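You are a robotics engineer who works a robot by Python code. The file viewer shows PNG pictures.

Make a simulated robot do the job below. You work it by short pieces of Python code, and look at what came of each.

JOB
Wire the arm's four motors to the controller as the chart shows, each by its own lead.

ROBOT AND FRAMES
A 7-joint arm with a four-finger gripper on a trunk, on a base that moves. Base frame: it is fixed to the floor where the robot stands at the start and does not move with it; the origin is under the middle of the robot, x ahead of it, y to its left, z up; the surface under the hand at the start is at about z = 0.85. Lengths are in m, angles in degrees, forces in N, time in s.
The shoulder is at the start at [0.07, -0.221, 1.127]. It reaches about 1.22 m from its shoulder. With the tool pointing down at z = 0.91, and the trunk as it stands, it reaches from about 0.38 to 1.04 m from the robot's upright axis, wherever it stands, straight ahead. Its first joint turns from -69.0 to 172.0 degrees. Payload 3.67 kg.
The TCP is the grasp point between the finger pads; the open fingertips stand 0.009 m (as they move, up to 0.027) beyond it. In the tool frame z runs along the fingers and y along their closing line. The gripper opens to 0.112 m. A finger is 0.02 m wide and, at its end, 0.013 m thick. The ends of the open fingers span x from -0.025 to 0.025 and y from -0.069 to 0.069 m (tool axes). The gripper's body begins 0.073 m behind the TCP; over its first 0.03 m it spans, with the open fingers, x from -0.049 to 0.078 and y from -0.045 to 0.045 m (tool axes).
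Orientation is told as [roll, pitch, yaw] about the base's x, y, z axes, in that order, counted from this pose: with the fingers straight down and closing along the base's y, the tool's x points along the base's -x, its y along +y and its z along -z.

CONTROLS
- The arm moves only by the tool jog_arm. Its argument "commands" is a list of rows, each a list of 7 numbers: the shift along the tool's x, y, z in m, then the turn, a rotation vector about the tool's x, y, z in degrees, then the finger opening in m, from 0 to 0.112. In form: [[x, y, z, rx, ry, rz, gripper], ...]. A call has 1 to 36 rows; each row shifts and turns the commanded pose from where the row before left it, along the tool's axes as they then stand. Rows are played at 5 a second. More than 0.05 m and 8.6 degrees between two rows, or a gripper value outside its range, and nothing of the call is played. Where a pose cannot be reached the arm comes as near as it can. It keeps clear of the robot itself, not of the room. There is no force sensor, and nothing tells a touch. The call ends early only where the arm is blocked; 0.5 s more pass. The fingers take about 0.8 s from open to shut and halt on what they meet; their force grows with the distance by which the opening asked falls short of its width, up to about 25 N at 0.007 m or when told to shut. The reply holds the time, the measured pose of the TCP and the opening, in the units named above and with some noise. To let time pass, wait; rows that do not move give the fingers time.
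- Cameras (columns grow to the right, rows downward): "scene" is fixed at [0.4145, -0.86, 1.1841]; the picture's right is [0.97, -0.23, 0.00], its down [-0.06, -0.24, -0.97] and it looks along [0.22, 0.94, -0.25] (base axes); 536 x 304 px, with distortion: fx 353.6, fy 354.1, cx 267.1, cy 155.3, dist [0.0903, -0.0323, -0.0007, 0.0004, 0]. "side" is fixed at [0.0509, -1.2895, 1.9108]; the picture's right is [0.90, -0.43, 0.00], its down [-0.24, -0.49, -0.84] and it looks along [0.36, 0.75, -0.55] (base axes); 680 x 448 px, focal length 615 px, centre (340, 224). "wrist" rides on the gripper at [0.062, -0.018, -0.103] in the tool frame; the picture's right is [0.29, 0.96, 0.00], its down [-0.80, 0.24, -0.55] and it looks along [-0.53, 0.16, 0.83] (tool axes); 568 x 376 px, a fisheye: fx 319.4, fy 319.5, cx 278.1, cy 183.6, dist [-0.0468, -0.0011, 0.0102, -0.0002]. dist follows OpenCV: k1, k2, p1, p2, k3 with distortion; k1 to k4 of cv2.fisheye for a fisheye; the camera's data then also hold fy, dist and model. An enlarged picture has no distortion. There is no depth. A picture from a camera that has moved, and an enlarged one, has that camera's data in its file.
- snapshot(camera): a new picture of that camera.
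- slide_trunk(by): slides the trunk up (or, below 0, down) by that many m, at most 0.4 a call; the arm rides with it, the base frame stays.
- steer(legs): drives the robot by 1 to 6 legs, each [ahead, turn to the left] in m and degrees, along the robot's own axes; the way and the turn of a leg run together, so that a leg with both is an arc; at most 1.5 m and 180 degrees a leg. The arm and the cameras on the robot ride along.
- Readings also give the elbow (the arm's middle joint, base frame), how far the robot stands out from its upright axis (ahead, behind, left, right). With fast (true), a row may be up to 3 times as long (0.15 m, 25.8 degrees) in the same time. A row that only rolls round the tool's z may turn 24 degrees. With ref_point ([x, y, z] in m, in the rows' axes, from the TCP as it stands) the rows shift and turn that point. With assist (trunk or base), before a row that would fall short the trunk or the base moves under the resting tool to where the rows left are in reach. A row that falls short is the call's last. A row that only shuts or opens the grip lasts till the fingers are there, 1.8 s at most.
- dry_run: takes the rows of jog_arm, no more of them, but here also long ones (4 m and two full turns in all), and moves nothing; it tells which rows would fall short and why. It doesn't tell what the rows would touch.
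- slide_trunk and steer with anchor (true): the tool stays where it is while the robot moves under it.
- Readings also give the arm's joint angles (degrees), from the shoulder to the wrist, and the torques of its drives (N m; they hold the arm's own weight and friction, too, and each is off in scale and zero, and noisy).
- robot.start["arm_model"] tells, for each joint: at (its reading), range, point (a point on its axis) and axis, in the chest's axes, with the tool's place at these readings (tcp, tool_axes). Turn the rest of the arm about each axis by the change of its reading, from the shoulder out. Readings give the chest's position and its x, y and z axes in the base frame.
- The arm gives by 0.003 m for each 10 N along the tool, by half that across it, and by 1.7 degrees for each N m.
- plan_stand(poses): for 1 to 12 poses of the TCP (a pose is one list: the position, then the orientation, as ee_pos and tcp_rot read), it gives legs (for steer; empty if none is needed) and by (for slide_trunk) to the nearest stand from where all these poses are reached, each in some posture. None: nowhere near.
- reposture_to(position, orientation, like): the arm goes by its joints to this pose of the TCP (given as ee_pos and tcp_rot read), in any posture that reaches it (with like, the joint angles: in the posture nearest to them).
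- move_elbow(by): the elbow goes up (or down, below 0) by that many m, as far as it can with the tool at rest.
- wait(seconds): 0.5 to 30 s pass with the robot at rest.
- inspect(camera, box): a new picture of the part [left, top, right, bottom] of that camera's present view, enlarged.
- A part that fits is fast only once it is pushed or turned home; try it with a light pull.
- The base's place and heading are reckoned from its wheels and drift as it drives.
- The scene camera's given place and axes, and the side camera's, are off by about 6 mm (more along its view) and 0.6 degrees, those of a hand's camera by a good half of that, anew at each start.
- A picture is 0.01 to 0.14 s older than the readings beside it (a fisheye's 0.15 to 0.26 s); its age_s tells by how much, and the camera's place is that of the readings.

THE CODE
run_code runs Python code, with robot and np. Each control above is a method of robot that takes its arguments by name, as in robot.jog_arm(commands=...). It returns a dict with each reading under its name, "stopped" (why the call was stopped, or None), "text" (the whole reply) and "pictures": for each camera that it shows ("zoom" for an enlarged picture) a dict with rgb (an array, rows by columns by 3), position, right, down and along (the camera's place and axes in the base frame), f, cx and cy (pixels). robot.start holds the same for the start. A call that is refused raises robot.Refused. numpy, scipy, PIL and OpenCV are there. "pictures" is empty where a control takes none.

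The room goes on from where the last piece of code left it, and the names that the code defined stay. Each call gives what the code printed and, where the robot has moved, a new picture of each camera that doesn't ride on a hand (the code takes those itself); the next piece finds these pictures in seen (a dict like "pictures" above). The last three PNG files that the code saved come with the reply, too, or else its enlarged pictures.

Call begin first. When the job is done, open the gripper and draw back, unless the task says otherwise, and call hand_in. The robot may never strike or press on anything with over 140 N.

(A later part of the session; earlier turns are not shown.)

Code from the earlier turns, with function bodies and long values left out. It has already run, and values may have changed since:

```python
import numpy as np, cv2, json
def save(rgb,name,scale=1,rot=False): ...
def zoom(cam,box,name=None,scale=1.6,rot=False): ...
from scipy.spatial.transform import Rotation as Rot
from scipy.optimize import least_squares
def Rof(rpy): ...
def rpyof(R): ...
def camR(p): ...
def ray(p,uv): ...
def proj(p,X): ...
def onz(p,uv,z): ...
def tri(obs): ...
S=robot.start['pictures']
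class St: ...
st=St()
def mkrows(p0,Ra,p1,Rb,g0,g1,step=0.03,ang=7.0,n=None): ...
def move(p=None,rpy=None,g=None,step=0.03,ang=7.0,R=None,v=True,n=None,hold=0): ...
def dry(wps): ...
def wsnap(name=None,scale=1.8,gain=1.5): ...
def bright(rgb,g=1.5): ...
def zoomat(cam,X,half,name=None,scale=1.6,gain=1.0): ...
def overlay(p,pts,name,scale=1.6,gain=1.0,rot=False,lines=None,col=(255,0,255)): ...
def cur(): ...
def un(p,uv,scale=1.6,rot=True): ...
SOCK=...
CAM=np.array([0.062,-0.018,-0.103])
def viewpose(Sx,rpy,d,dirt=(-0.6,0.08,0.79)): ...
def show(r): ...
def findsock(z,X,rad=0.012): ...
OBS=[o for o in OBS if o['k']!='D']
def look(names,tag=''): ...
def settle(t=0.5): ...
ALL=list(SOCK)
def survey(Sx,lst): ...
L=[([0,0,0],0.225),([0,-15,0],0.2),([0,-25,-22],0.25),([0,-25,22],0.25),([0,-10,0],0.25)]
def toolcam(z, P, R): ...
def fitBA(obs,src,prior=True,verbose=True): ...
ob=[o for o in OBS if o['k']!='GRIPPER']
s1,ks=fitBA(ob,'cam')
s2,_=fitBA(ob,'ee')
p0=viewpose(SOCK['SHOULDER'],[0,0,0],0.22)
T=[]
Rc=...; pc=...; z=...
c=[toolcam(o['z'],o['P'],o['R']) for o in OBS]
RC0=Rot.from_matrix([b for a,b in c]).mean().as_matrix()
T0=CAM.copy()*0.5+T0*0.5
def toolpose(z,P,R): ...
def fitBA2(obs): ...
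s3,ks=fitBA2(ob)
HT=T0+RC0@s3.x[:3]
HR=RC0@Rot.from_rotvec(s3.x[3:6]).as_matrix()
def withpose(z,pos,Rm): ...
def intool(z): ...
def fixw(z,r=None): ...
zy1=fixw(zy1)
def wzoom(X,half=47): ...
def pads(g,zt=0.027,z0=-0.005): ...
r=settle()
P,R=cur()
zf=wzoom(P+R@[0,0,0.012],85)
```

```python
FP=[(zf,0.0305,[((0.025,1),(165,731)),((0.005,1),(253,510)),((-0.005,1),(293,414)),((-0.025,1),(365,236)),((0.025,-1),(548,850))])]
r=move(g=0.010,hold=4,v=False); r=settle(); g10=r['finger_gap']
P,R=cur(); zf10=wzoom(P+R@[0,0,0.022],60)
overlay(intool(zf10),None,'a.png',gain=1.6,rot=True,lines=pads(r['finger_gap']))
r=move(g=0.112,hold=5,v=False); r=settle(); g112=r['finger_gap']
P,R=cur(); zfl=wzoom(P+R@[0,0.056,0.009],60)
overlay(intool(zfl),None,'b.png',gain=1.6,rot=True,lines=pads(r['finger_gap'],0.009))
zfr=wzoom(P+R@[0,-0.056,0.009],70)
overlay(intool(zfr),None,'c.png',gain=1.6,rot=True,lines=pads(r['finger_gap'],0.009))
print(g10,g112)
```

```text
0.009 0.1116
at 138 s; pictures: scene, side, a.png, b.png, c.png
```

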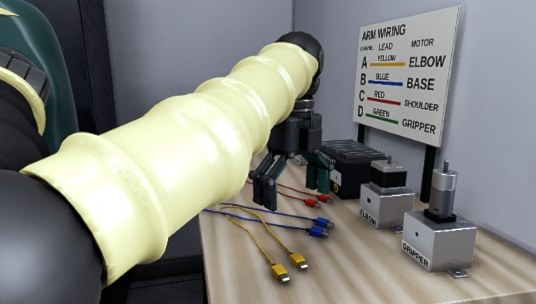

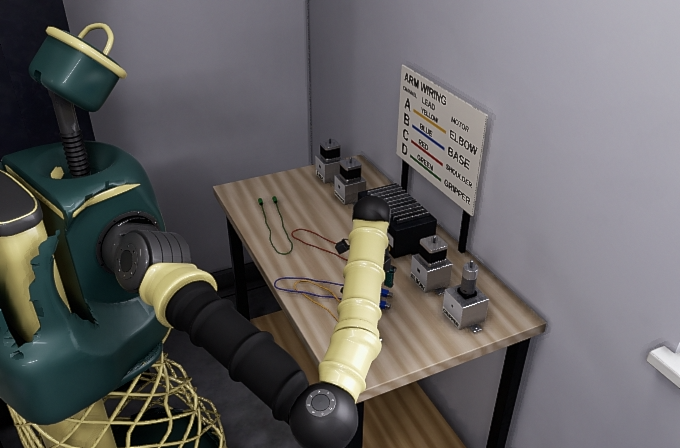

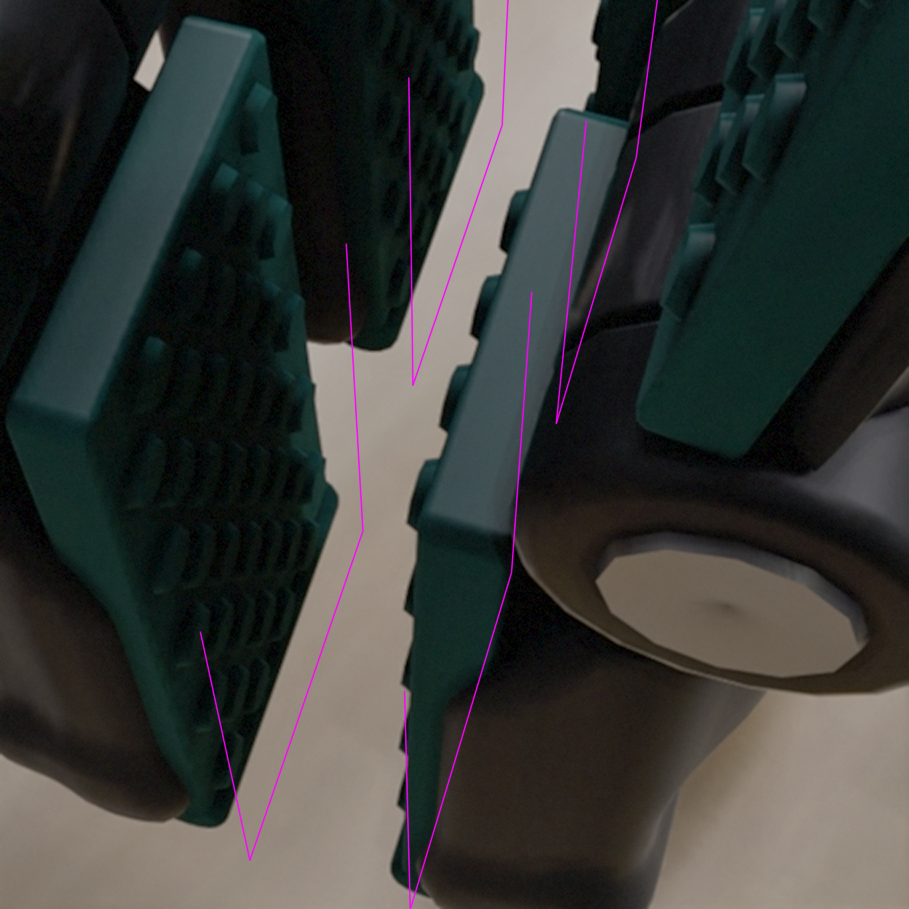

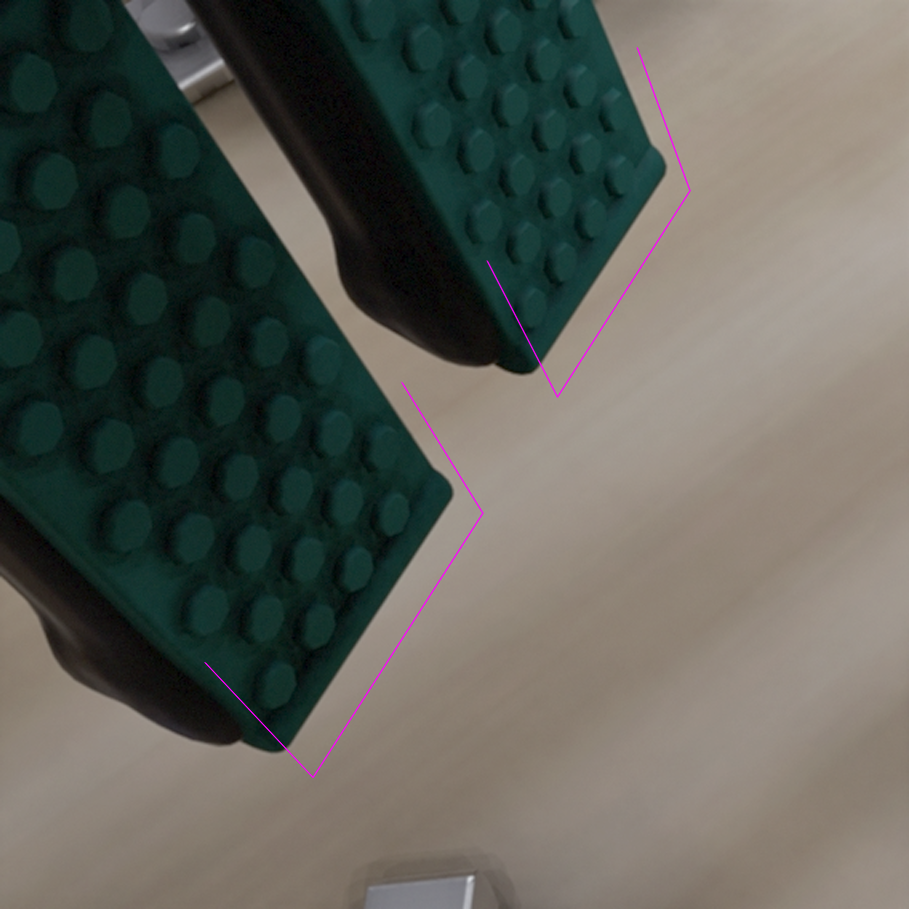

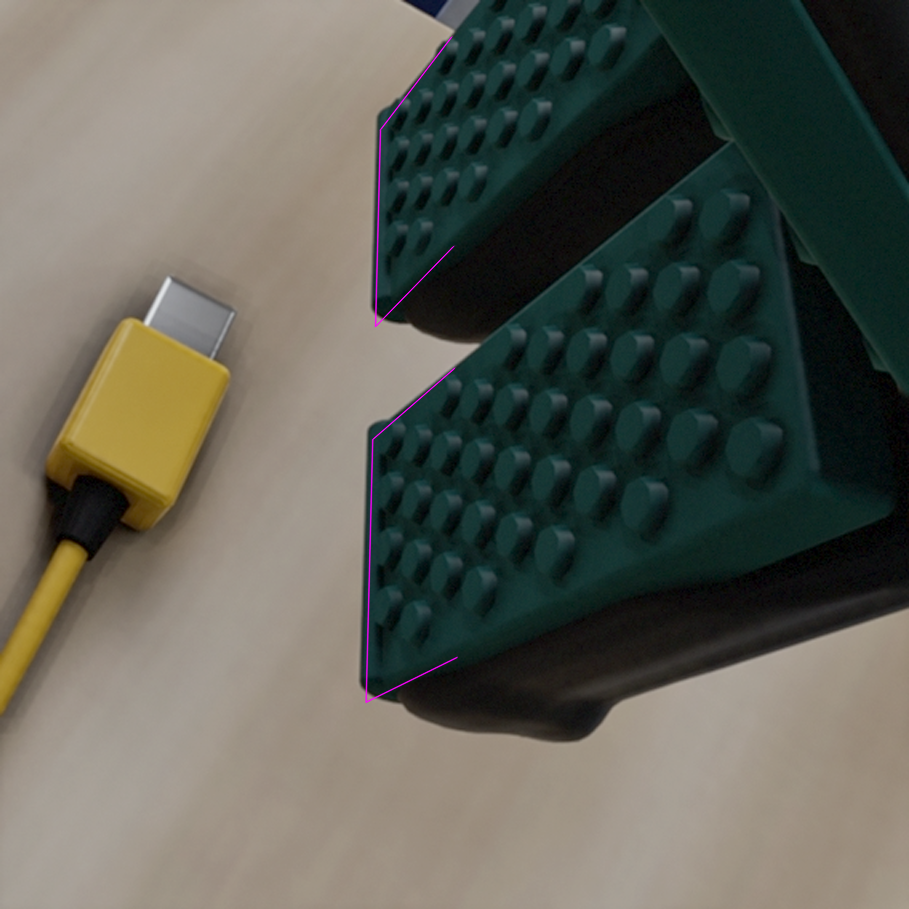

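```python
FP=FP[:1]+[(zf10,g10,[((0.025,1),(221,833)),((0.005,1),(341,497)),((-0.005,1),(391,355)),((-0.025,1),(486,88)),((0.025,-1),(388,882))]),
(zfl,g112,[((0.025,1),(283,756)),((0.005,1),(455,490)),((-0.005,1),(533,377)),((-0.025,1),(668,168))]),
(zfr,g112,[((0.025,-1),(359,692)),((0.005,-1),(369,424)),((-0.005,-1),(371,317)),((-0.025,-1),(378,112))])]
def fitBA3(obs):
    ks=sorted(set(o['k'] for o in obs)); PS=[toolpose(o['z'],o['P'],o['R']) for o in obs]
    def res(x):
        Rc=RC0@Rot.from_rotvec(x[3:6]).as_matrix(); t=T0+RC0@x[:3]; out=[]
        for o,(p,Rm) in zip(obs,PS):
            X=x[10+3*ks.index(o['k']):][:3]; z=o['z']
            c=(Rm@Rc).T@(X-p-Rm@t); d=np.array([(o['uv'][0]-z['cx'])/z['f'],(o['uv'][1]-z['cy'])/z['f']])
            out+=list((c[:2]-d*c[2])*1000)
        for i,(z,g,pts) in enumerate(FP):
            zt=x[6+min(i,2)]
            for (px,s_),uv in pts:
                uv=un(z,uv); X=np.array([px,s_*(g/2+x[9]),zt]); c=Rc.T@(X-t); d=np.array([(uv[0]-z['cx'])/z['f'],(uv[1]-z['cy'])/z['f']])
                out+=list((c[:2]-d*c[2])*1000*1.5)
        return np.array(out+list(x[:3]*1000/np.array([3,3,6])*0.6)+list(np.degrees(x[3:6])/0.35*0.6)+[(x[8]-0.009)*1000/0.5*0.6])
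    s=least_squares(res,np.concatenate([np.zeros(6),[0.026,0.027,0.009,0]]+[SOCK[k] for k in ks]),x_scale=1e-3)
    print('rms',np.sqrt(np.mean(s.fun[:2*len(obs)]**2)),np.sqrt(np.mean(s.fun[2*len(obs):-7]**2))/1.5,'dt mm',s.x[:3]*1000,'dr',np.degrees(s.x[3:6]),'zt',s.x[6:10]*1000)
    cov=np.linalg.inv(s.jac.T@s.jac)*0.5**2; print('sd',np.sqrt(np.diag(cov))[:3]*1000,np.degrees(np.sqrt(np.diag(cov))[3:6]),np.sqrt(np.diag(cov))[6:10]*1000)
    for i,k in enumerate(ks): print('  ',k,s.x[10+3*i:13+3*i])
    return s,ks
s4,ks=fitBA3(ob)
HT=T0+RC0@s4.x[:3]; HR=RC0@Rot.from_rotvec(s4.x[3:6]).as_matrix(); print(HT)
for i,k in enumerate(ks): SOCK[k]=s4.x[10+3*i:13+3*i].copy()
# socket sizes
for k in ks:
    sz=[]
    for o in ob:
        if o['k']!=k: continue
        p,Rm=toolpose(o['z'],o['P'],o['R']); q=withpose(o['z'],p+Rm@HT,Rm@HR)
        pts=[]
        for uv in o['cnt'][::3]:
            a,d=ray(q,uv); pts.append((a+d*(SOCK[k][0]-a[0])/d[0])[1:])
        pts=np.array(pts); sz.append((np.percentile(pts,90,0)-np.percentile(pts,10,0))*1000)
    print(k,np.median(sz,0))
```

```text
rms 0.4260132195820574 0.11589254659663724 dt mm [-0.2175 -0.201   9.2949] dr [-0.4449  0.3974  0.0053] zt [26.0427 25.137   8.7155  0.1614]
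sd [0.3201 0.3873 0.4247] [0.1409 0.1239 0.0942] [0.5736 0.5821 0.3841 0.1223]
   A [0.8093 0.1305 0.9   ]
   B [0.8092 0.0748 0.8999]
   BASE [0.8101 0.4569 0.8999]
   C [0.8092 0.019  0.8997]
   D [ 0.8089 -0.0369  0.9002]
   ELBOW [ 0.8088 -0.2028  0.9002]
   SHOULDER [0.8095 0.2967 0.9003]
[ 0.0577 -0.0169 -0.095 ]
A [12.8237  8.884 ]
B [12.8244  8.8853]
BASE [12.8655  8.9009]
C [12.8406  8.9017]
D [5.9362 5.9649]
ELBOW [12.8083  8.8388]
SHOULDER [12.8132  8.8856]
at 138 s; pictures: none, as the robot has not moved
```

```python
def refix(z): q=withpose(z,z['tp']+z['tR']@HT,z['tR']@HR); return q
def ortho(z,C,ex,ey,half=(0.035,0.02),ppm=12000,grid=0.005,gain=1.2):
    # picture of the plane through C; ex points right, ey points up
    W,H=int(2*half[0]*ppm),int(2*half[1]*ppm)
    a=(np.arange(W)-W/2+.5)/ppm; b=-(np.arange(H)-H/2+.5)/ppm
    A,B=np.meshgrid(a,b); X=np.array(C)+A[...,None]*np.array(ex)+B[...,None]*np.array(ey)
    uv=proj(z,X.reshape(-1,3)).reshape(H,W,2).astype(np.float32)
    im=cv2.remap(bright(z['rgb'],gain),uv[...,0],uv[...,1],cv2.INTER_CUBIC)
    if grid:
        ov=im.copy()
        for i in range(-int(half[0]/grid),int(half[0]/grid)+1):
            u=int(round(W/2+i*grid*ppm)); cv2.line(ov,(u,0),(u,H),(255,0,255) if i==0 else (0,255,255),1)
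        for i in range(-int(half[1]/grid),int(half[1]/grid)+1):
            v=int(round(H/2+i*grid*ppm)); cv2.line(ov,(0,v),(W,v),(255,0,255) if i==0 else (0,255,255),1)
        im=cv2.addWeighted(im,0.65,ov,0.35,0)
    return im
def colmask(rgb,col):
    hsv=cv2.cvtColor(cv2.GaussianBlur(rgb,(0,0),0.7),cv2.COLOR_RGB2HSV).astype(int); h,s,v=hsv[...,0],hsv[...,1],hsv[...,2]
    if col=='y': return (h>17)&(h<33)&(s>130)&(v>40)
    if col=='b': return (h>100)&(h<125)&(s>130)&(v>25)
    if col=='r': return ((h<7)|(h>172))&(s>140)&(v>25)
    if col=='g': return (h>52)&(h<78)&(s>130)&(v>18)
zy1=refix(zy1)
VY=[zy1]
for p,rpy in [([0.615,-0.36,0.93],[0,15,-75]),([0.585,-0.31,0.92],[0,-10,-40])]:
    move(p,rpy,hold=2,step=0.02); settle(); VY.append(wzoom(np.array([0.59,-0.335,0.857]),90))
for n,z in zip('abc',VY): save(z['rgb'],n+'.png',1.6,True)
```

```text
t 139.9 pos [0.6188, -0.3594, 0.9279] rot [0.3, 15.1, -74.6] gap 0.1116 q [146.0, 108.9, 47.3, 123.0, 96.7, 101.4, -62.5] elb [0.2531, -0.6762, 0.9984] stop None
   err mm [ 3.8  0.6 -2.1] deg [ 0.1725 -0.2534  0.3221]
t 142.3 pos [0.5875, -0.3093, 0.9179] rot [-0.1, -9.9, -39.8] gap 0.1116 q [141.6, 100.9, 44.2, 137.9, 78.2, 101.5, -81.7] elb [0.2916, -0.677, 1.0571] stop None
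   err mm [ 2.5  0.7 -2.1] deg [-0.0114  0.1399  0.1827]
at 143 s; pictures: scene, side, a.png, b.png, c.png
```

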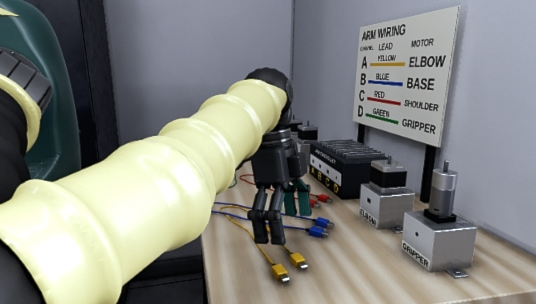

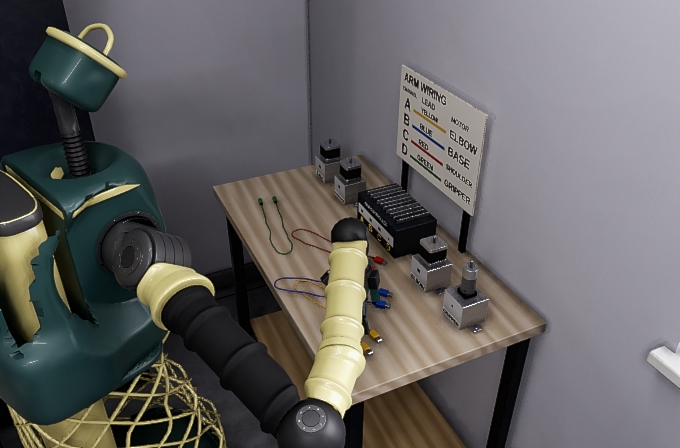

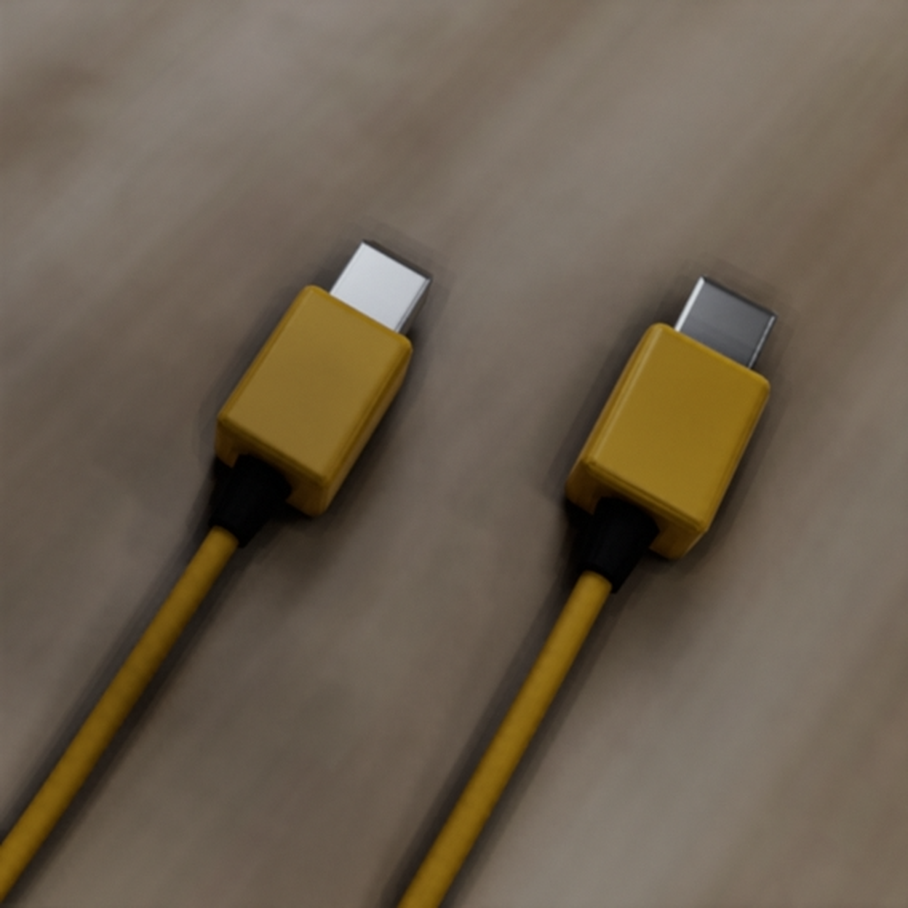

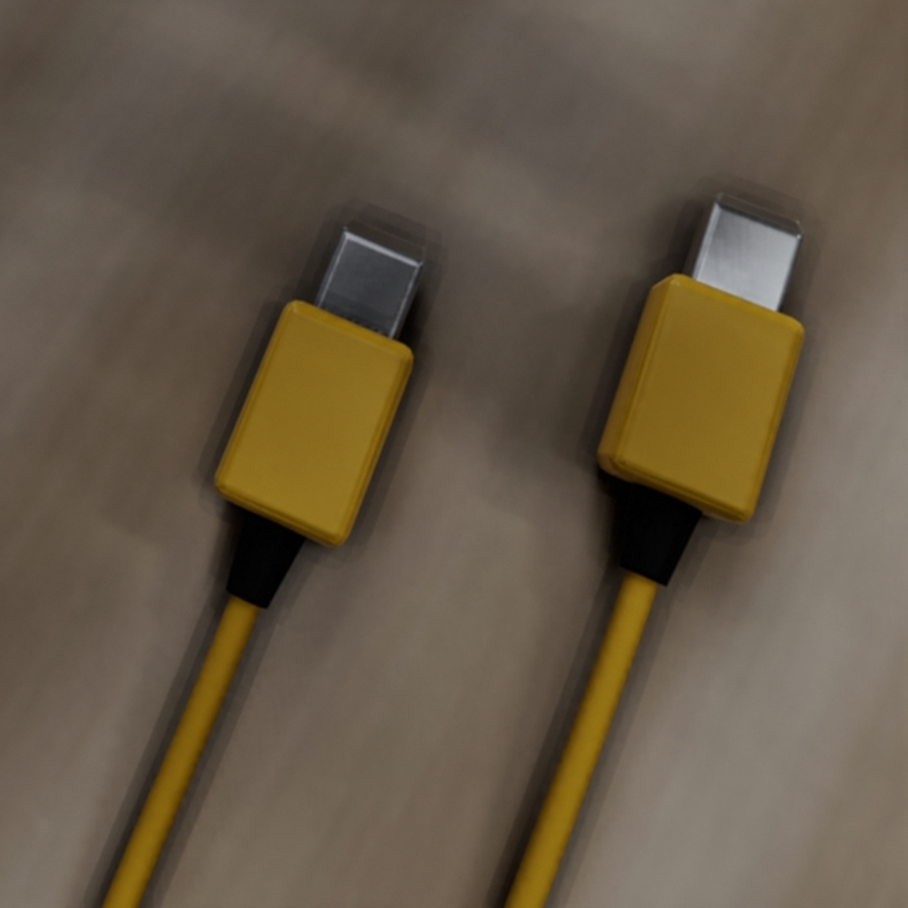

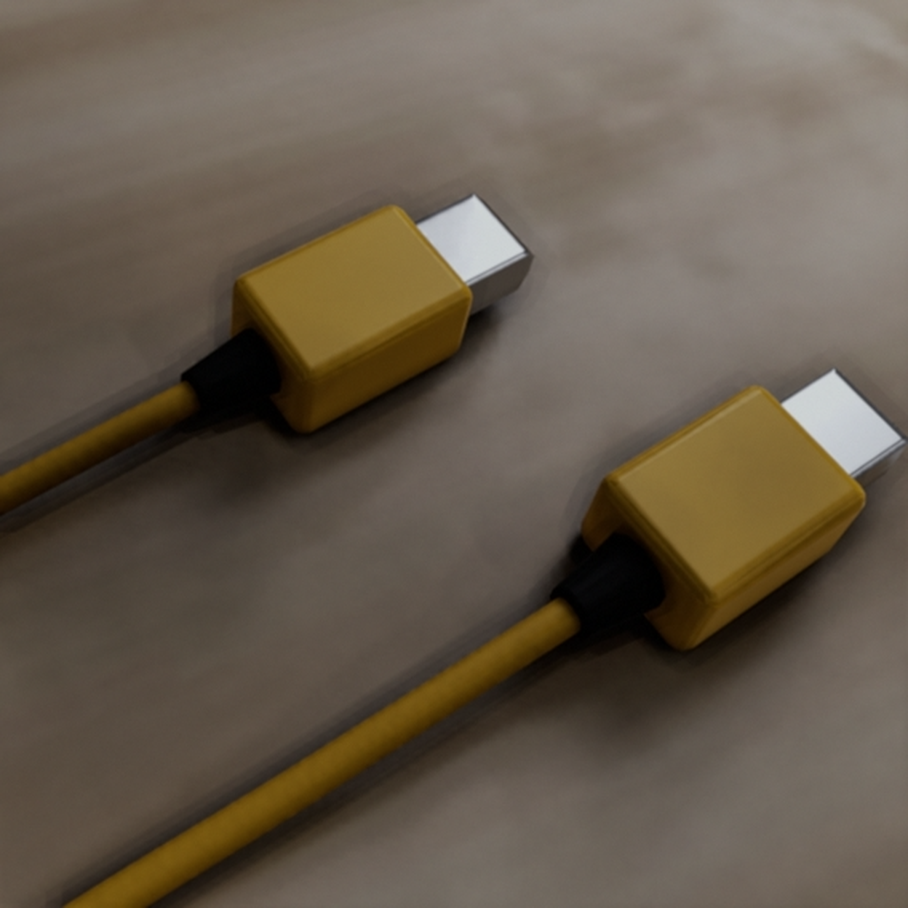

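```python
ANG=np.linspace(0,2*np.pi,48,endpoint=False); DIRS=np.stack([np.cos(ANG),np.sin(ANG)],1)
SG=np.array([[a,b,c] for a in(-1,1) for b in(-1,1) for c in(-1,1)],float)
def bodymask(z,X,col,rad=0.012):
    m=colmask(z['rgb'],col).astype(np.uint8); s=z['f']/np.linalg.norm(X-z['position'])
    m=cv2.morphologyEx(m,cv2.MORPH_CLOSE,np.ones((3,3),np.uint8))
    k=int(0.0055*s)|1; mo=cv2.morphologyEx(m,cv2.MORPH_OPEN,cv2.getStructuringElement(cv2.MORPH_ELLIPSE,(k,k)))
    n,lab,stt,cen=cv2.connectedComponentsWithStats(mo); c=proj(z,X)[0]
    if n<2: return None
    i=1+np.argmin(np.linalg.norm(cen[1:]-c,axis=1))
    if np.linalg.norm(cen[i]-c)>rad*s: return None
    kk=int(0.002*s)*2+1
    mm=(cv2.dilate((lab==i).astype(np.uint8),np.ones((kk,kk),np.uint8))>0)&(m>0)
    ys,xs=np.nonzero(mm); return np.stack([xs,ys],1).astype(float)
def supp_box(z,C,Rm,dims,r):
    V=C+(SG*(np.array(dims)/2-r))@Rm.T
    uv=proj(z,V); dep=(V-z['position'])@z['along']
    xn=(uv-[z['cx'],z['cy']])/z['f']
    sc=np.sqrt(1+(xn@DIRS.T)**2)
    return ((uv@DIRS.T)+(r*z['f']/dep)[:,None]*sc).max(0)
def Rz(a): return Rot.from_euler('z',a,degrees=True).as_matrix()
PL={}
for n,X0,yaw0 in [('y2',[0.609,-0.322,0.857],-80),('y1',[0.571,-0.35,0.857],-80)]:
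    ms=[bodymask(z,np.array(X0),'y') for z in VY]; sp=[(m@DIRS.T).max(0)+0.4 for m in ms]
    def res(x):
        out=[]
        for i,(z,s_) in enumerate(zip(VY,sp)):
            sc=np.linalg.norm(x[:3]-z['position'])/z['f']*1000
            out+=list((supp_box(z,x[:3]+x[8+3*i:11+3*i],Rz(x[3]*1000),x[4:7],x[7])-s_)*sc)
        return np.array(out+list(x[8:]*1000*0.6))
    s=least_squares(res,np.array(X0+[yaw0/1000,0.026,0.018,0.014,0.0015]+[0]*9),x_scale=1e-3)
    print(n,s.x[:3],s.x[3]*1000,s.x[4:8]*1000,np.sqrt(np.mean(s.fun**2)),s.x[8:]*1000); PL[n]=(s.x[:3].copy(),s.x[3]*1000)
C,yaw=PL['y2']; Rm=Rz(yaw)
save(np.vstack([ortho(VY[1],C+[0,0,dz],Rm[:,0],Rm[:,1],half=(0.04,0.015)) for dz in (0.004,)]+[ortho(VY[2],C-Rm[:,1]*0.006,Rm[:,0],[0,0,1],half=(0.04,0.015))]),'a.png')
```

```text
Traceback (most recent call last):
  File "code23", line 24, in <module>
    ms=[bodymask(z,np.array(X0),'y') for z in VY]; sp=[(m@DIRS.T).max(0)+0.4 for m in ms]
                                                        ~^~~~~~~
ValueError: matmul: Input operand 0 does not have enough dimensions (has 0, gufunc core with signature (n?,k),(k,m?)->(n?,m?) requires 1)
at 143 s; pictures: none, as the robot has not moved
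```

```python
print(onz(VY[1],un(VY[1],(315,420)),0.864),onz(VY[1],un(VY[1],(705,400)),0.864))
print(onz(VY[0],un(VY[0],(315,385)),0.864),onz(VY[0],un(VY[0],(680,425)),0.864))
save(np.hstack([np.dstack([colmask(z['rgb'],'y')*255]*3).astype(np.uint8) for z in VY]),'a.png',0.6,True)
print(cv2.cvtColor(VY[1]['rgb'],cv2.COLOR_RGB2HSV)[567-262,567-197])
```

```text
[ 0.6032 -0.3324  0.864 ] [ 0.5637 -0.3593  0.864 ]
[ 0.6042 -0.3301  0.864 ] [ 0.5643 -0.3583  0.864 ]
[ 21 198 138]
at 143 s; pictures: a.png
```

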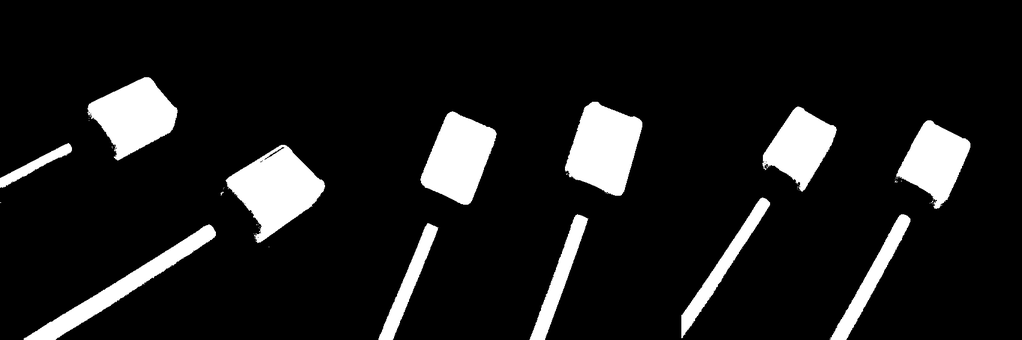

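```python
def colmask(rgb,col):
    hsv=cv2.cvtColor(cv2.GaussianBlur(rgb,(0,0),0.8),cv2.COLOR_RGB2HSV).astype(int); h,s,v=hsv[...,0],hsv[...,1],hsv[...,2]
    if col=='y': return (h>11)&(h<33)&(s>140)&(v>24)
    if col=='b': return (h>100)&(h<128)&(s>130)&(v>18)
    if col=='r': return ((h<7)|(h>172))&(s>140)&(v>20)
    if col=='g': return (h>50)&(h<80)&(s>130)&(v>12)
for n,X0,yaw0 in [('y2',[0.6035,-0.331,0.857],-80),('y1',[0.564,-0.359,0.857],-80)]:
    ms=[bodymask(z,np.array(X0),'y') for z in VY]; sp=[(m@DIRS.T).max(0)+0.4 for m in ms]
    def res(x):
        out=[]
        for i,(z,s_) in enumerate(zip(VY,sp)):
            sc=np.linalg.norm(x[:3]-z['position'])/z['f']*1000
            out+=list((supp_box(z,x[:3]+x[8+3*i:11+3*i],Rz(x[3]*1000),x[4:7],x[7])-s_)*sc)
        return np.array(out+list(x[8:]*1000*0.6))
    s=least_squares(res,np.array(X0+[yaw0/1000,0.026,0.018,0.014,0.0015]+[0]*9),x_scale=1e-3,loss='soft_l1',f_scale=0.3)
    print(n,s.x[:3],s.x[3]*1000,s.x[4:8]*1000,np.sqrt(np.mean(s.fun**2)),s.x[8:]*1000); PL[n]=(s.x[:3].copy(),s.x[3]*1000,s.x[8:].reshape(3,3).copy())
C,yaw,off=PL['y2']; Rm=Rz(yaw)
save(np.vstack([ortho(VY[1],C+off[1]+[0,0,dz],Rm[:,0],Rm[:,1],half=(0.04,0.015)) for dz in (0.004,)]+[ortho(VY[2],C+off[2]-Rm[:,1]*0.006,Rm[:,0],[0,0,1],half=(0.04,0.015))]),'a.png')
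```

```text
y2 [ 0.6038 -0.3321  0.8559] -81.41077395160623 [26.5513 18.2521 15.6137  2.4991] 0.30099207626465985 [ 0.803   0.7705 -0.1787 -0.4235 -0.3555  0.125  -0.072  -0.1586 -0.0204]
y1 [ 0.5636 -0.3601  0.8558] -80.6645309275484 [26.5369 18.3824 16.9007  2.8888] 0.31335142761342244 [ 0.8951  0.4552 -0.4897 -0.1342 -0.414   0.0574 -0.3611 -0.055   0.2425]
at 143 s; pictures: a.png
```

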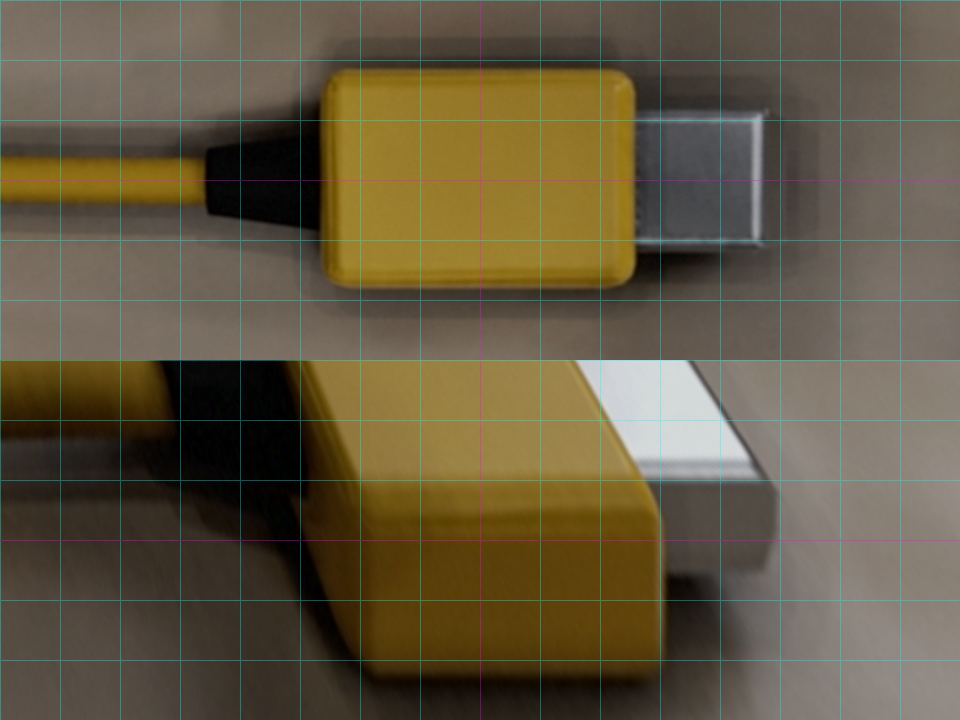

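```python
SOCK['GRIPPER']=np.array([0.8086,-0.364,0.9]); OBS=[o for o in OBS if o['k']!='GRIPPER']
move([0.66,-0.35,0.97],[0,-5,-10],v=False)
survey(SOCK['GRIPPER'],L)
def refobs(o):
    p,Rm=toolpose(o['z'],o['P'],o['R']); return withpose(o['z'],p+Rm@HT,Rm@HR)
X,e=tri([(refobs(o),o['uv']) for o in OBS if o['k']=='GRIPPER']); print(X,np.array(e)*1000); SOCK['GRIPPER']=X
move([0.62,-0.29,1.0],[0,-35,0],hold=2); settle()
wm1=fixw(wsnap('a.png'))
zm1=wzoom(np.array([0.83,-0.29,0.95]),130); save(bright(zm1['rgb'],1.3),'b.png',1.6,True)
```

```text
seen [('GRIPPER', 22.5)] elb [0.3608, -0.6551, 1.1439] P [0.7385, -0.3636, 0.9748]
   seen [('GRIPPER', 29.8)] elb [0.3214, -0.6734, 1.0871] P [0.7394, -0.3598, 0.939]
   seen [('GRIPPER', 31.3)] elb [0.3283, -0.6695, 1.0988] P [0.6974, -0.3208, 0.945]
   seen [('GRIPPER', 28.8)] elb [0.2218, -0.681, 0.9812] P [0.7007, -0.4106, 0.9446]
   seen [('GRIPPER', 26.9)] elb [0.3118, -0.6749, 1.088] P [0.7079, -0.3654, 0.9753]
[ 0.8079 -0.363   0.9006] [0.5423 0.5864 0.4981 0.6597 0.3383]
t 155.6 pos [0.6277, -0.2924, 0.9958] rot [0.1, -33.7, 0.1] gap 0.1116 q [142.0, 105.8, 53.5, 143.8, 64.7, 91.3, -122.4] elb [0.2655, -0.68, 1.0253] stop None
   err mm [ 7.7 -2.4 -4.2] deg [0.0814 1.3001 0.1564]
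at 156 s; pictures: scene, side, a.png, b.png
```

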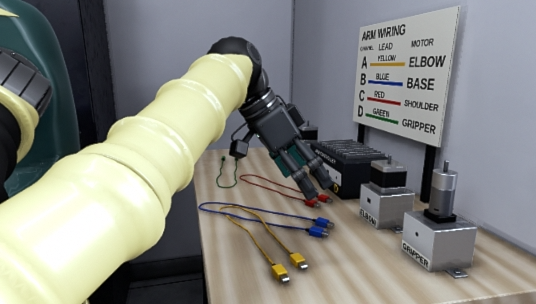

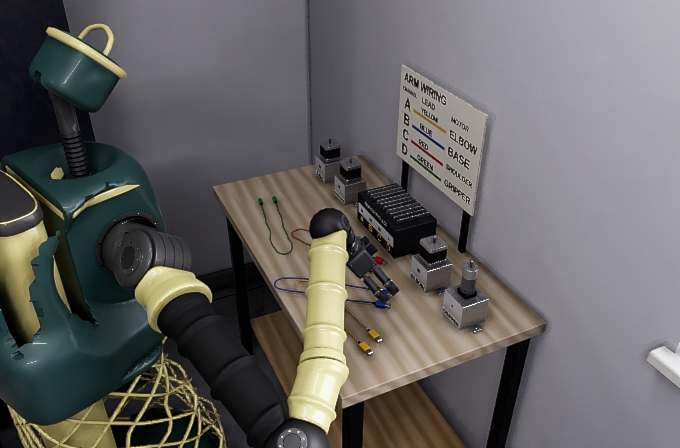

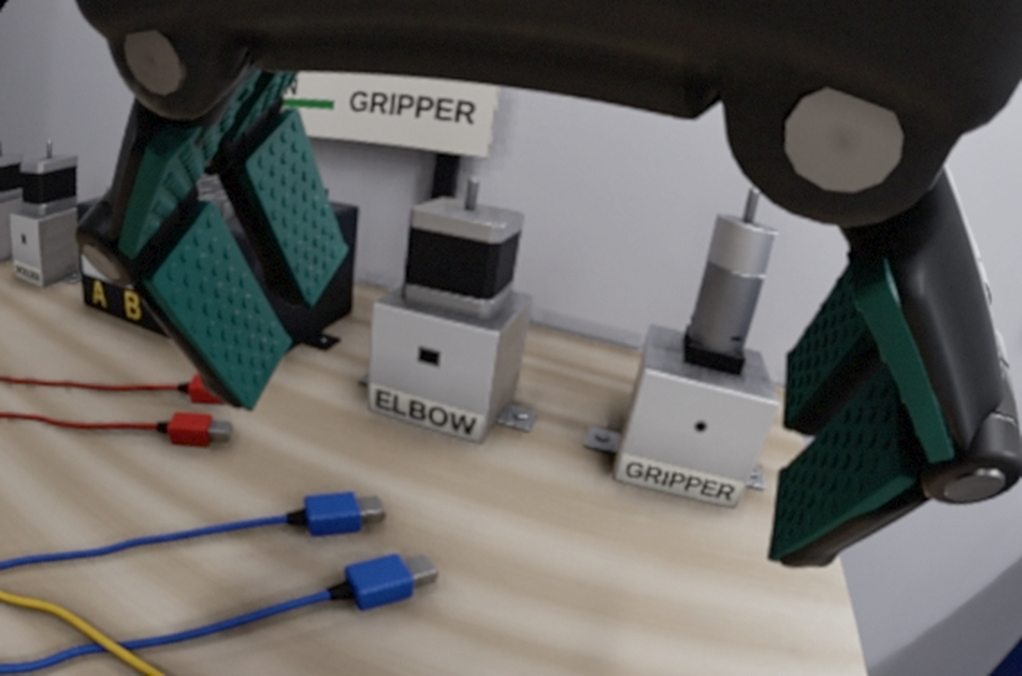

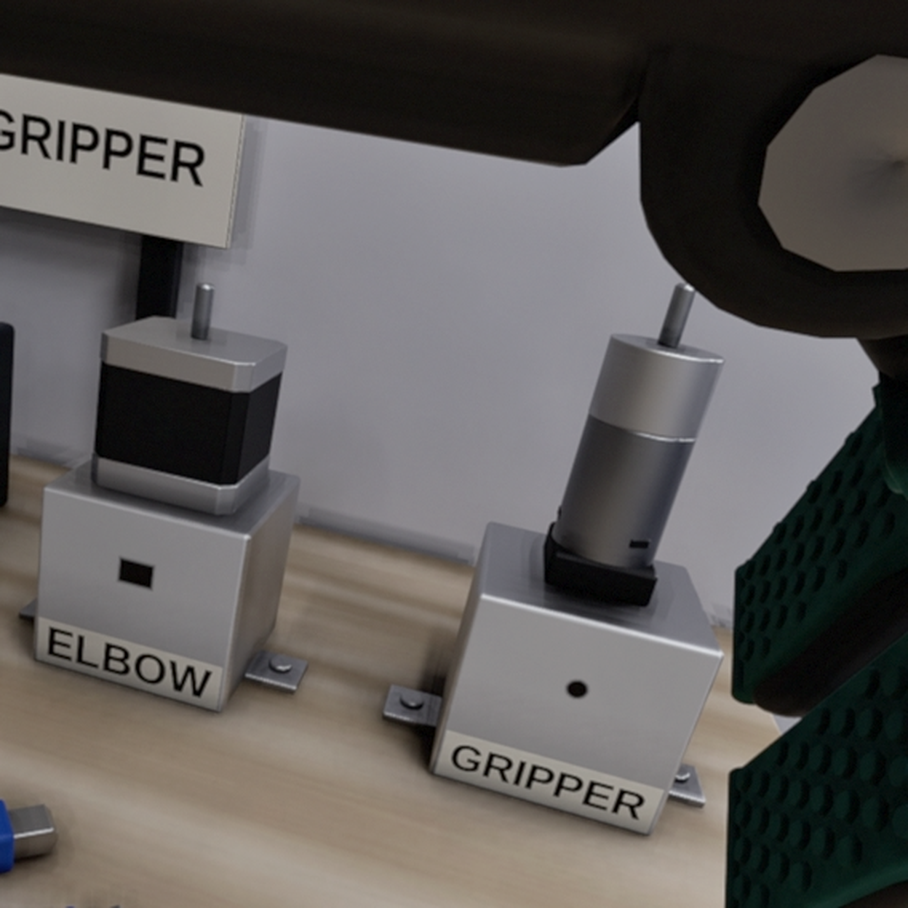

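```python
move([0.62,-0.15,1.08],[0,-5,0],hold=2); settle()
def szoom(X,half=45,cam='scene',cal=None):
    p=S[cam] if cal is None else cal(S[cam]); u,v=proj(p,X)[0]; H,W=p['rgb'].shape[:2]
    hh=half*H/W; u=min(max(u,half),W-half); v=min(max(v,hh),H-hh)
    z=robot.inspect(camera=cam,box=[int(u-half),int(v-hh),int(u+half),int(v+hh)])['pictures']['zoom']
    return z if cal is None else cal(z)
SZ={k:szoom(SOCK[k]) for k in ALL}
SZ['y']=szoom(np.array([0.585,-0.345,0.857]))
SU={}
for k in ALL:
    f=findsock(SZ[k],SOCK[k],0.035); 
    print(k,proj(SZ[k],SOCK[k]),f and (f['uv'],f['area']))
save(np.vstack([np.hstack([bright(SZ[k]['rgb'],1.2) for k in ALL[i:i+2]]) for i in range(0,8,2)]),'a.png')
```

```text
t 158.1 pos [0.6285, -0.1515, 1.0769] rot [0.1, -3.7, 0.2] gap 0.1116 q [142.9, 72.0, 52.7, 128.5, 106.4, 90.6, -108.8] elb [0.4294, -0.5956, 1.2683] stop None
   err mm [ 8.5 -1.5 -3.1] deg [0.0974 1.3002 0.2076]
BASE [[270.7133 153.4411]] (array([294.2476, 129.7039]), np.float64(91.13856703086716))
SHOULDER [[269.7475 158.7276]] (array([233.1622, 167.9595]), np.float64(26.05461237118207))
A [[271.4811 153.2534]] (array([289.    , 121.8125]), np.float64(8.666365712979843))
B [[271.0995 158.1646]] (array([233.4231, 168.1154]), np.float64(38.38633391621092))
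C [[270.0728 154.7211]] (array([231.867 , 164.6702]), np.float64(41.885346837272834))
D [[273.1588 153.6731]] (array([235.5, 165. ]), np.float64(8.44303083177673))
ELBOW [[272.8834 157.7312]] (array([233.7968, 170.1709]), np.float64(63.64029968621234))
GRIPPER [[272.5185 155.6457]] (array([234.9306, 170.875 ]), np.float64(23.78643651997598))
at 159 s; pictures: scene, side, a.png
```

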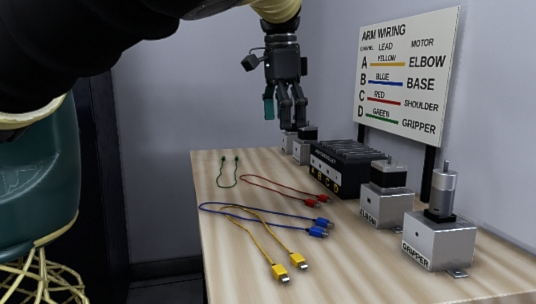

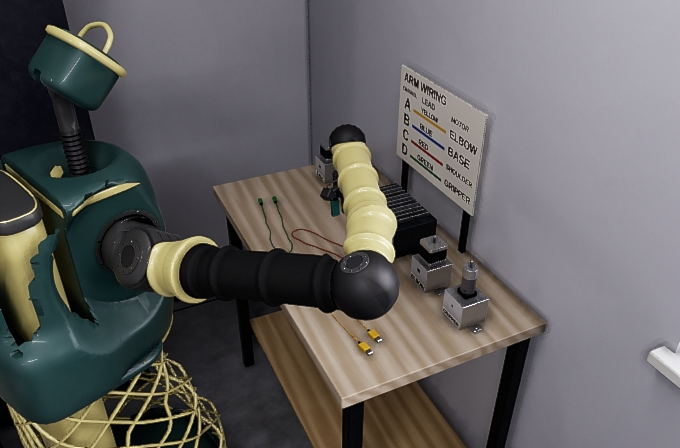

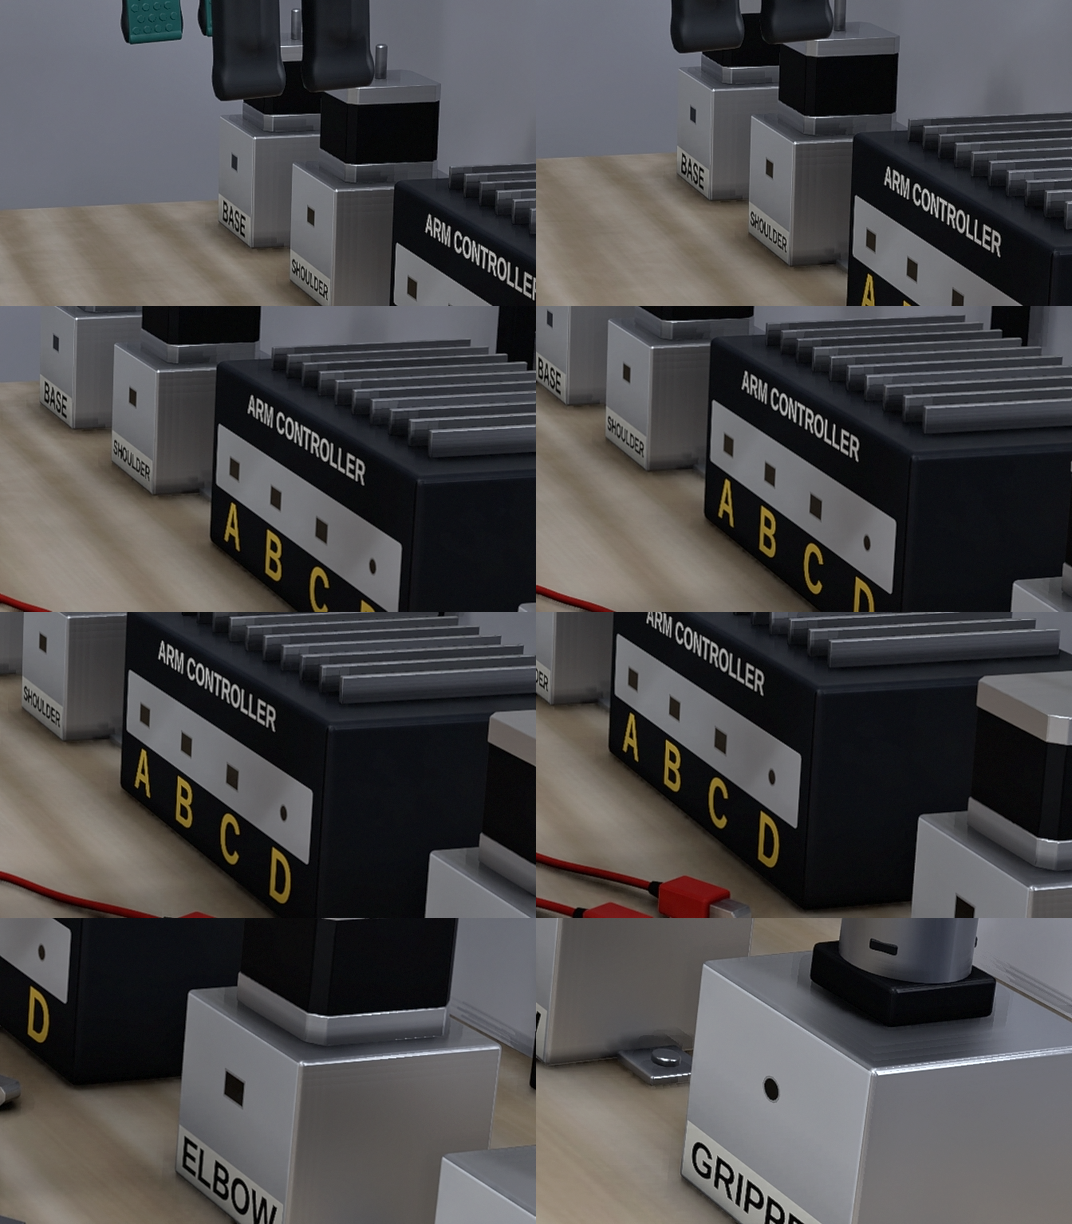

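```python
def meas():
    w=fixw(robot.snapshot(camera='wrist')['pictures']['wrist']); return w['tp'],w['tR']
def resync():
    settle(); st.p,st.R=meas()
resync()
def findat(z,c,rad=14):
    g=cv2.GaussianBlur(z['rgb'].astype(np.float32).mean(2),(0,0),0.6)
    u,v=int(c[0]),int(c[1]); sub=g[v-rad-6:v+rad+7,u-rad:u+rad+1]
    lo=sub.min(); hi=np.percentile(sub,65); th=lo+0.5*(hi-lo)
    n,lab,stt,cen=cv2.connectedComponentsWithStats((sub<th).astype(np.uint8))
    i=1+np.argmin(np.linalg.norm(cen[1:]-[rad,rad+6],axis=1)); return cen[i]+[u-rad,v-rad-6]
for k in ALL:
    SU[k]=findat(SZ[k],proj(SZ[k],SOCK[k])[0]+[-37,10],10 if k not in('ELBOW','GRIPPER') else 16); print(k,SU[k])
def mkcal(x,base):
    dR=Rot.from_rotvec(x[3:6]).as_matrix(); Rb=Rot.from_matrix(camR(base)).as_matrix()
    return lambda z: withpose(z,base['position']+x[:3],dR@Rb)
DIM=np.array([0.026,0.018,0.014]); RAD=0.0015
def res(x):
    cal=mkcal(x,S['scene']); out=[]
    for k in ALL:
        z=cal(SZ[k]); out+=list((proj(z,SOCK[k])[0]-SU[k])*np.linalg.norm(SOCK[k]-z['position'])/z['f']*1000)
    z=cal(SZ['y'])
    for n in('y1','y2'):
        out+=list((supp_box(z,np.array([*PL[n][0][:2],0.857]),Rz(PL[n][1]),DIM,RAD)-spy[n])*0.28*0.12)
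    return np.array(out+list(x[:3]*1000/8*0.4)+list(np.degrees(x[3:6])/0.8*0.4))
cal0=mkcal(least_squares(lambda x:np.concatenate([(proj(mkcal(x,S['scene'])(SZ[k]),SOCK[k])[0]-SU[k])*0.4 for k in ALL]+[x[:3]*50,x[3:]*30]),np.zeros(6),x_scale=1e-3).x,S['scene'])
spy={n:(bodymask(cal0(SZ['y']),PL[n][0],'y',0.02)@DIRS.T).max(0)+0.4 for n in('y1','y2')}
s5=least_squares(res,np.zeros(6),x_scale=1e-3); print(s5.x[:3]*1000,np.degrees(s5.x[3:]),s5.fun[:16])
scal=mkcal(s5.x,S['scene'])
def boxlines(C,Rm,dims):
    V=lambda a,b,c: np.array(C)+Rm@(np.array([a,b,c])*np.array(dims)/2)
    return [[V(-1,-1,s),V(1,-1,s),V(1,1,s),V(-1,1,s),V(-1,-1,s)] for s in(-1,1)]+[[V(a,b,-1),V(a,b,1)] for a in(-1,1) for b in(-1,1)]
def pluglines(C,Rm,nl=0.013):
    return boxlines(C,Rm,DIM)+boxlines(np.array(C)+Rm@[0.013+nl/2,0,0],Rm,[nl,0.012,0.008])
overlay(scal(SZ['y']),None,'a.png',scale=2.2,lines=sum([pluglines([*PL[n][0][:2],0.857],Rz(PL[n][1])) for n in('y1','y2')],[]))
zs=szoom(np.array([0.84,-0.29,0.96]),95,cal=scal); save(zs['rgb'],'b.png',2)
```

```text
BASE [234.  161.9]
SHOULDER [232.9908 168.1376]
A [234.0062 162.6173]
B [233.4921 168.1361]
C [231.8489 164.8978]
D [235.4868 164.8421]
ELBOW [233.7177 170.1724]
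GRIPPER [234.9681 170.7928]
[ 3.9878  8.009  -7.1384] [ 0.1772 -1.03   -0.7422] [ 0.2564  0.0879 -0.081  -0.2292 -0.0501  0.1702 -0.1121  0.0125  0.0536  0.0855 -0.2993 -0.1836  0.1527  0.0012 -0.1006 -0.0138]
at 159 s; pictures: scene, side, a.png, b.png
```

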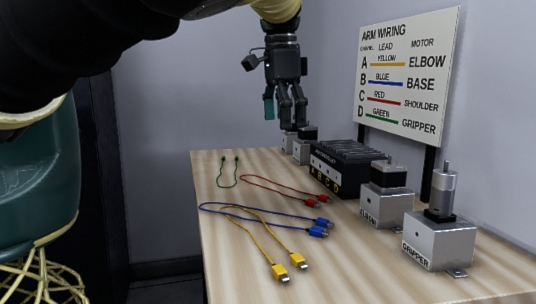

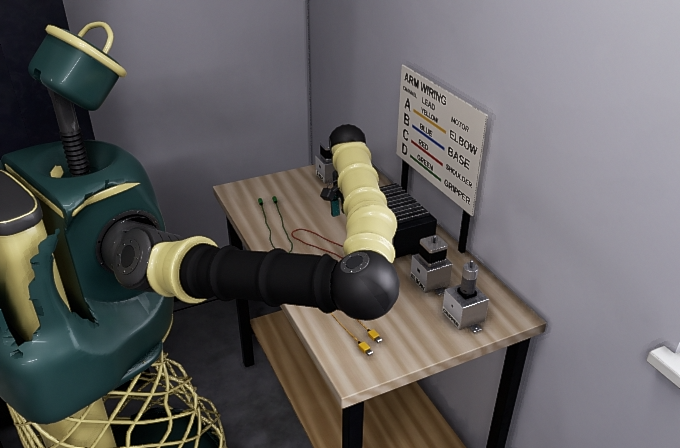

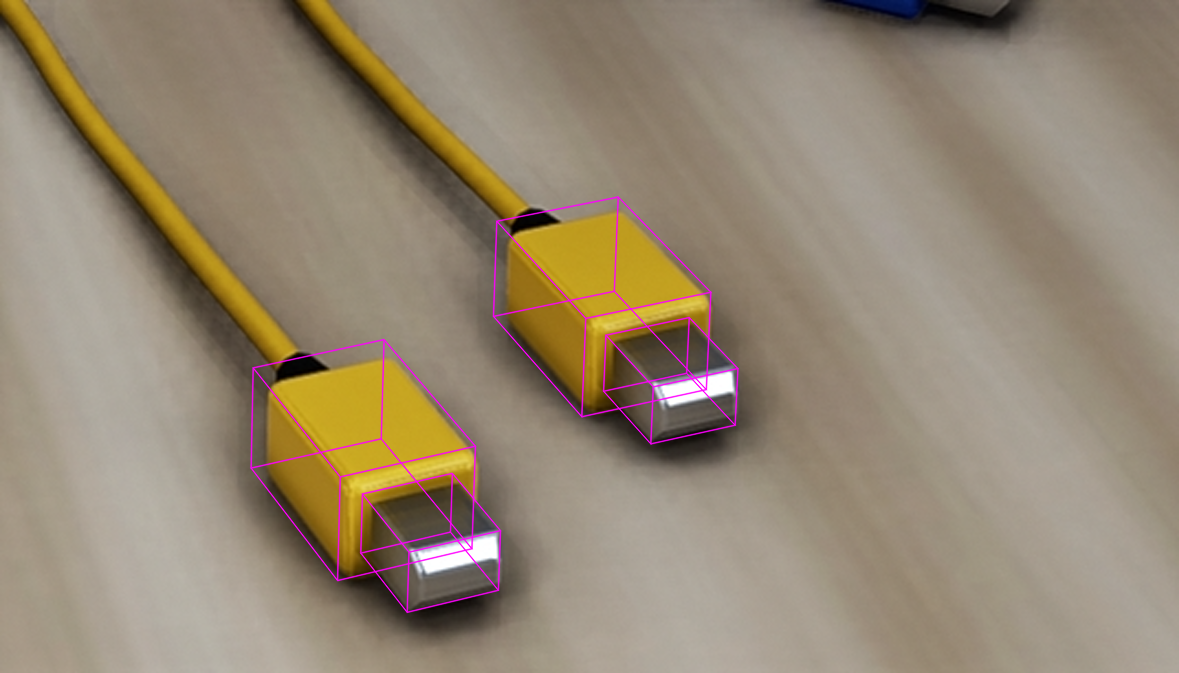

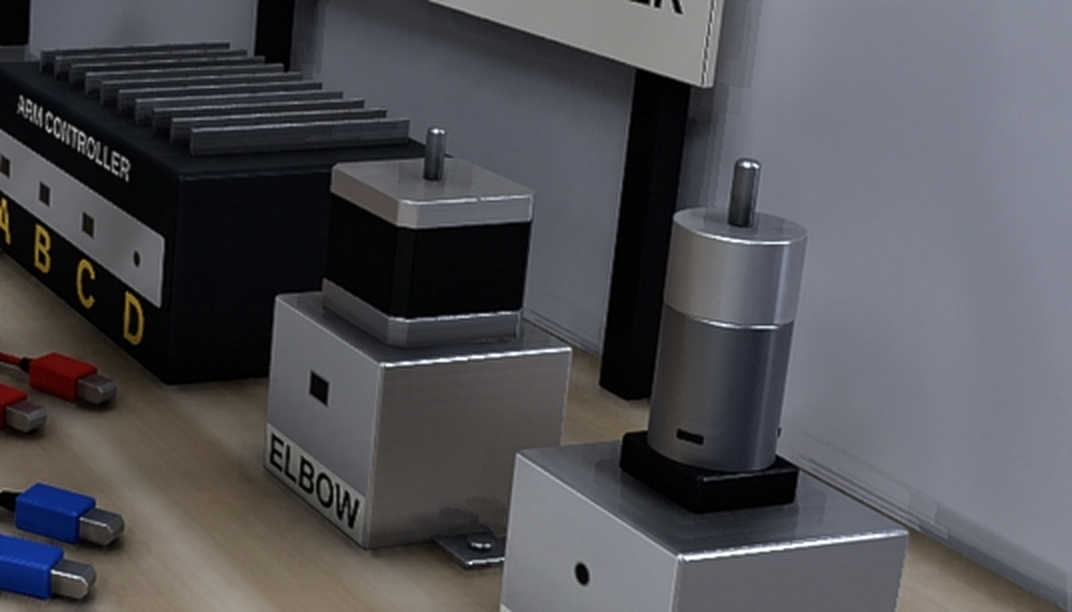

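```python
for n,a,b in [('elbow shaft top',(436,131),(204,286)),('elbow shaft foot',(434,177),(200,336)),('grip shaft top',(747,163),(684,287)),('grip shaft foot',(741,223),(668,345)),('stepper top FL',(332,166),(101,335)),('box FR top',(384,363),(249,535)),('gbox FR top',(680,556),(722,655)),('gbox FL top',(518,454),(481,596)),('gbox FR2',(905,531),(686,566))]:
    X,e=tri([(zs,un(zs,a,2,False)),(zm1,un(zm1,b))]); print(n,X,round(e[0]*1000,1))
print('cyl dia',(806-672)/2/zs['f']*((np.array([0.85,-0.363,1.0])-zs['position'])@zs['along']))
P,R=meas()
z=szoom(P+[0,0,0.06],120,cal=scal)
save(ortho(z,P+R@[0,-0.02,-0.05],-R[:,0],-R[:,2],half=(0.09,0.1),ppm=4500,grid=0.01,gain=1.8),'a.png')
```

```text
elbow shaft top [ 0.8472 -0.2036  0.9998] 0.0
elbow shaft foot [ 0.8481 -0.204   0.9819] 0.1
grip shaft top [ 0.8474 -0.3621  1.0286] 0.3
grip shaft foot [ 0.8476 -0.3629  1.0103] 0.3
stepper top FL [ 0.8211 -0.1771  0.9804] 0.1
box FR top [ 0.8097 -0.243   0.9251] 0.0
gbox FR top [ 0.8091 -0.4014  0.9245] 0.2
gbox FL top [ 0.8091 -0.3245  0.924 ] 0.1
gbox FR2 [ 0.886  -0.4015  0.9252] 0.0
cyl dia 0.04012787870827089
at 159 s; pictures: a.png
```

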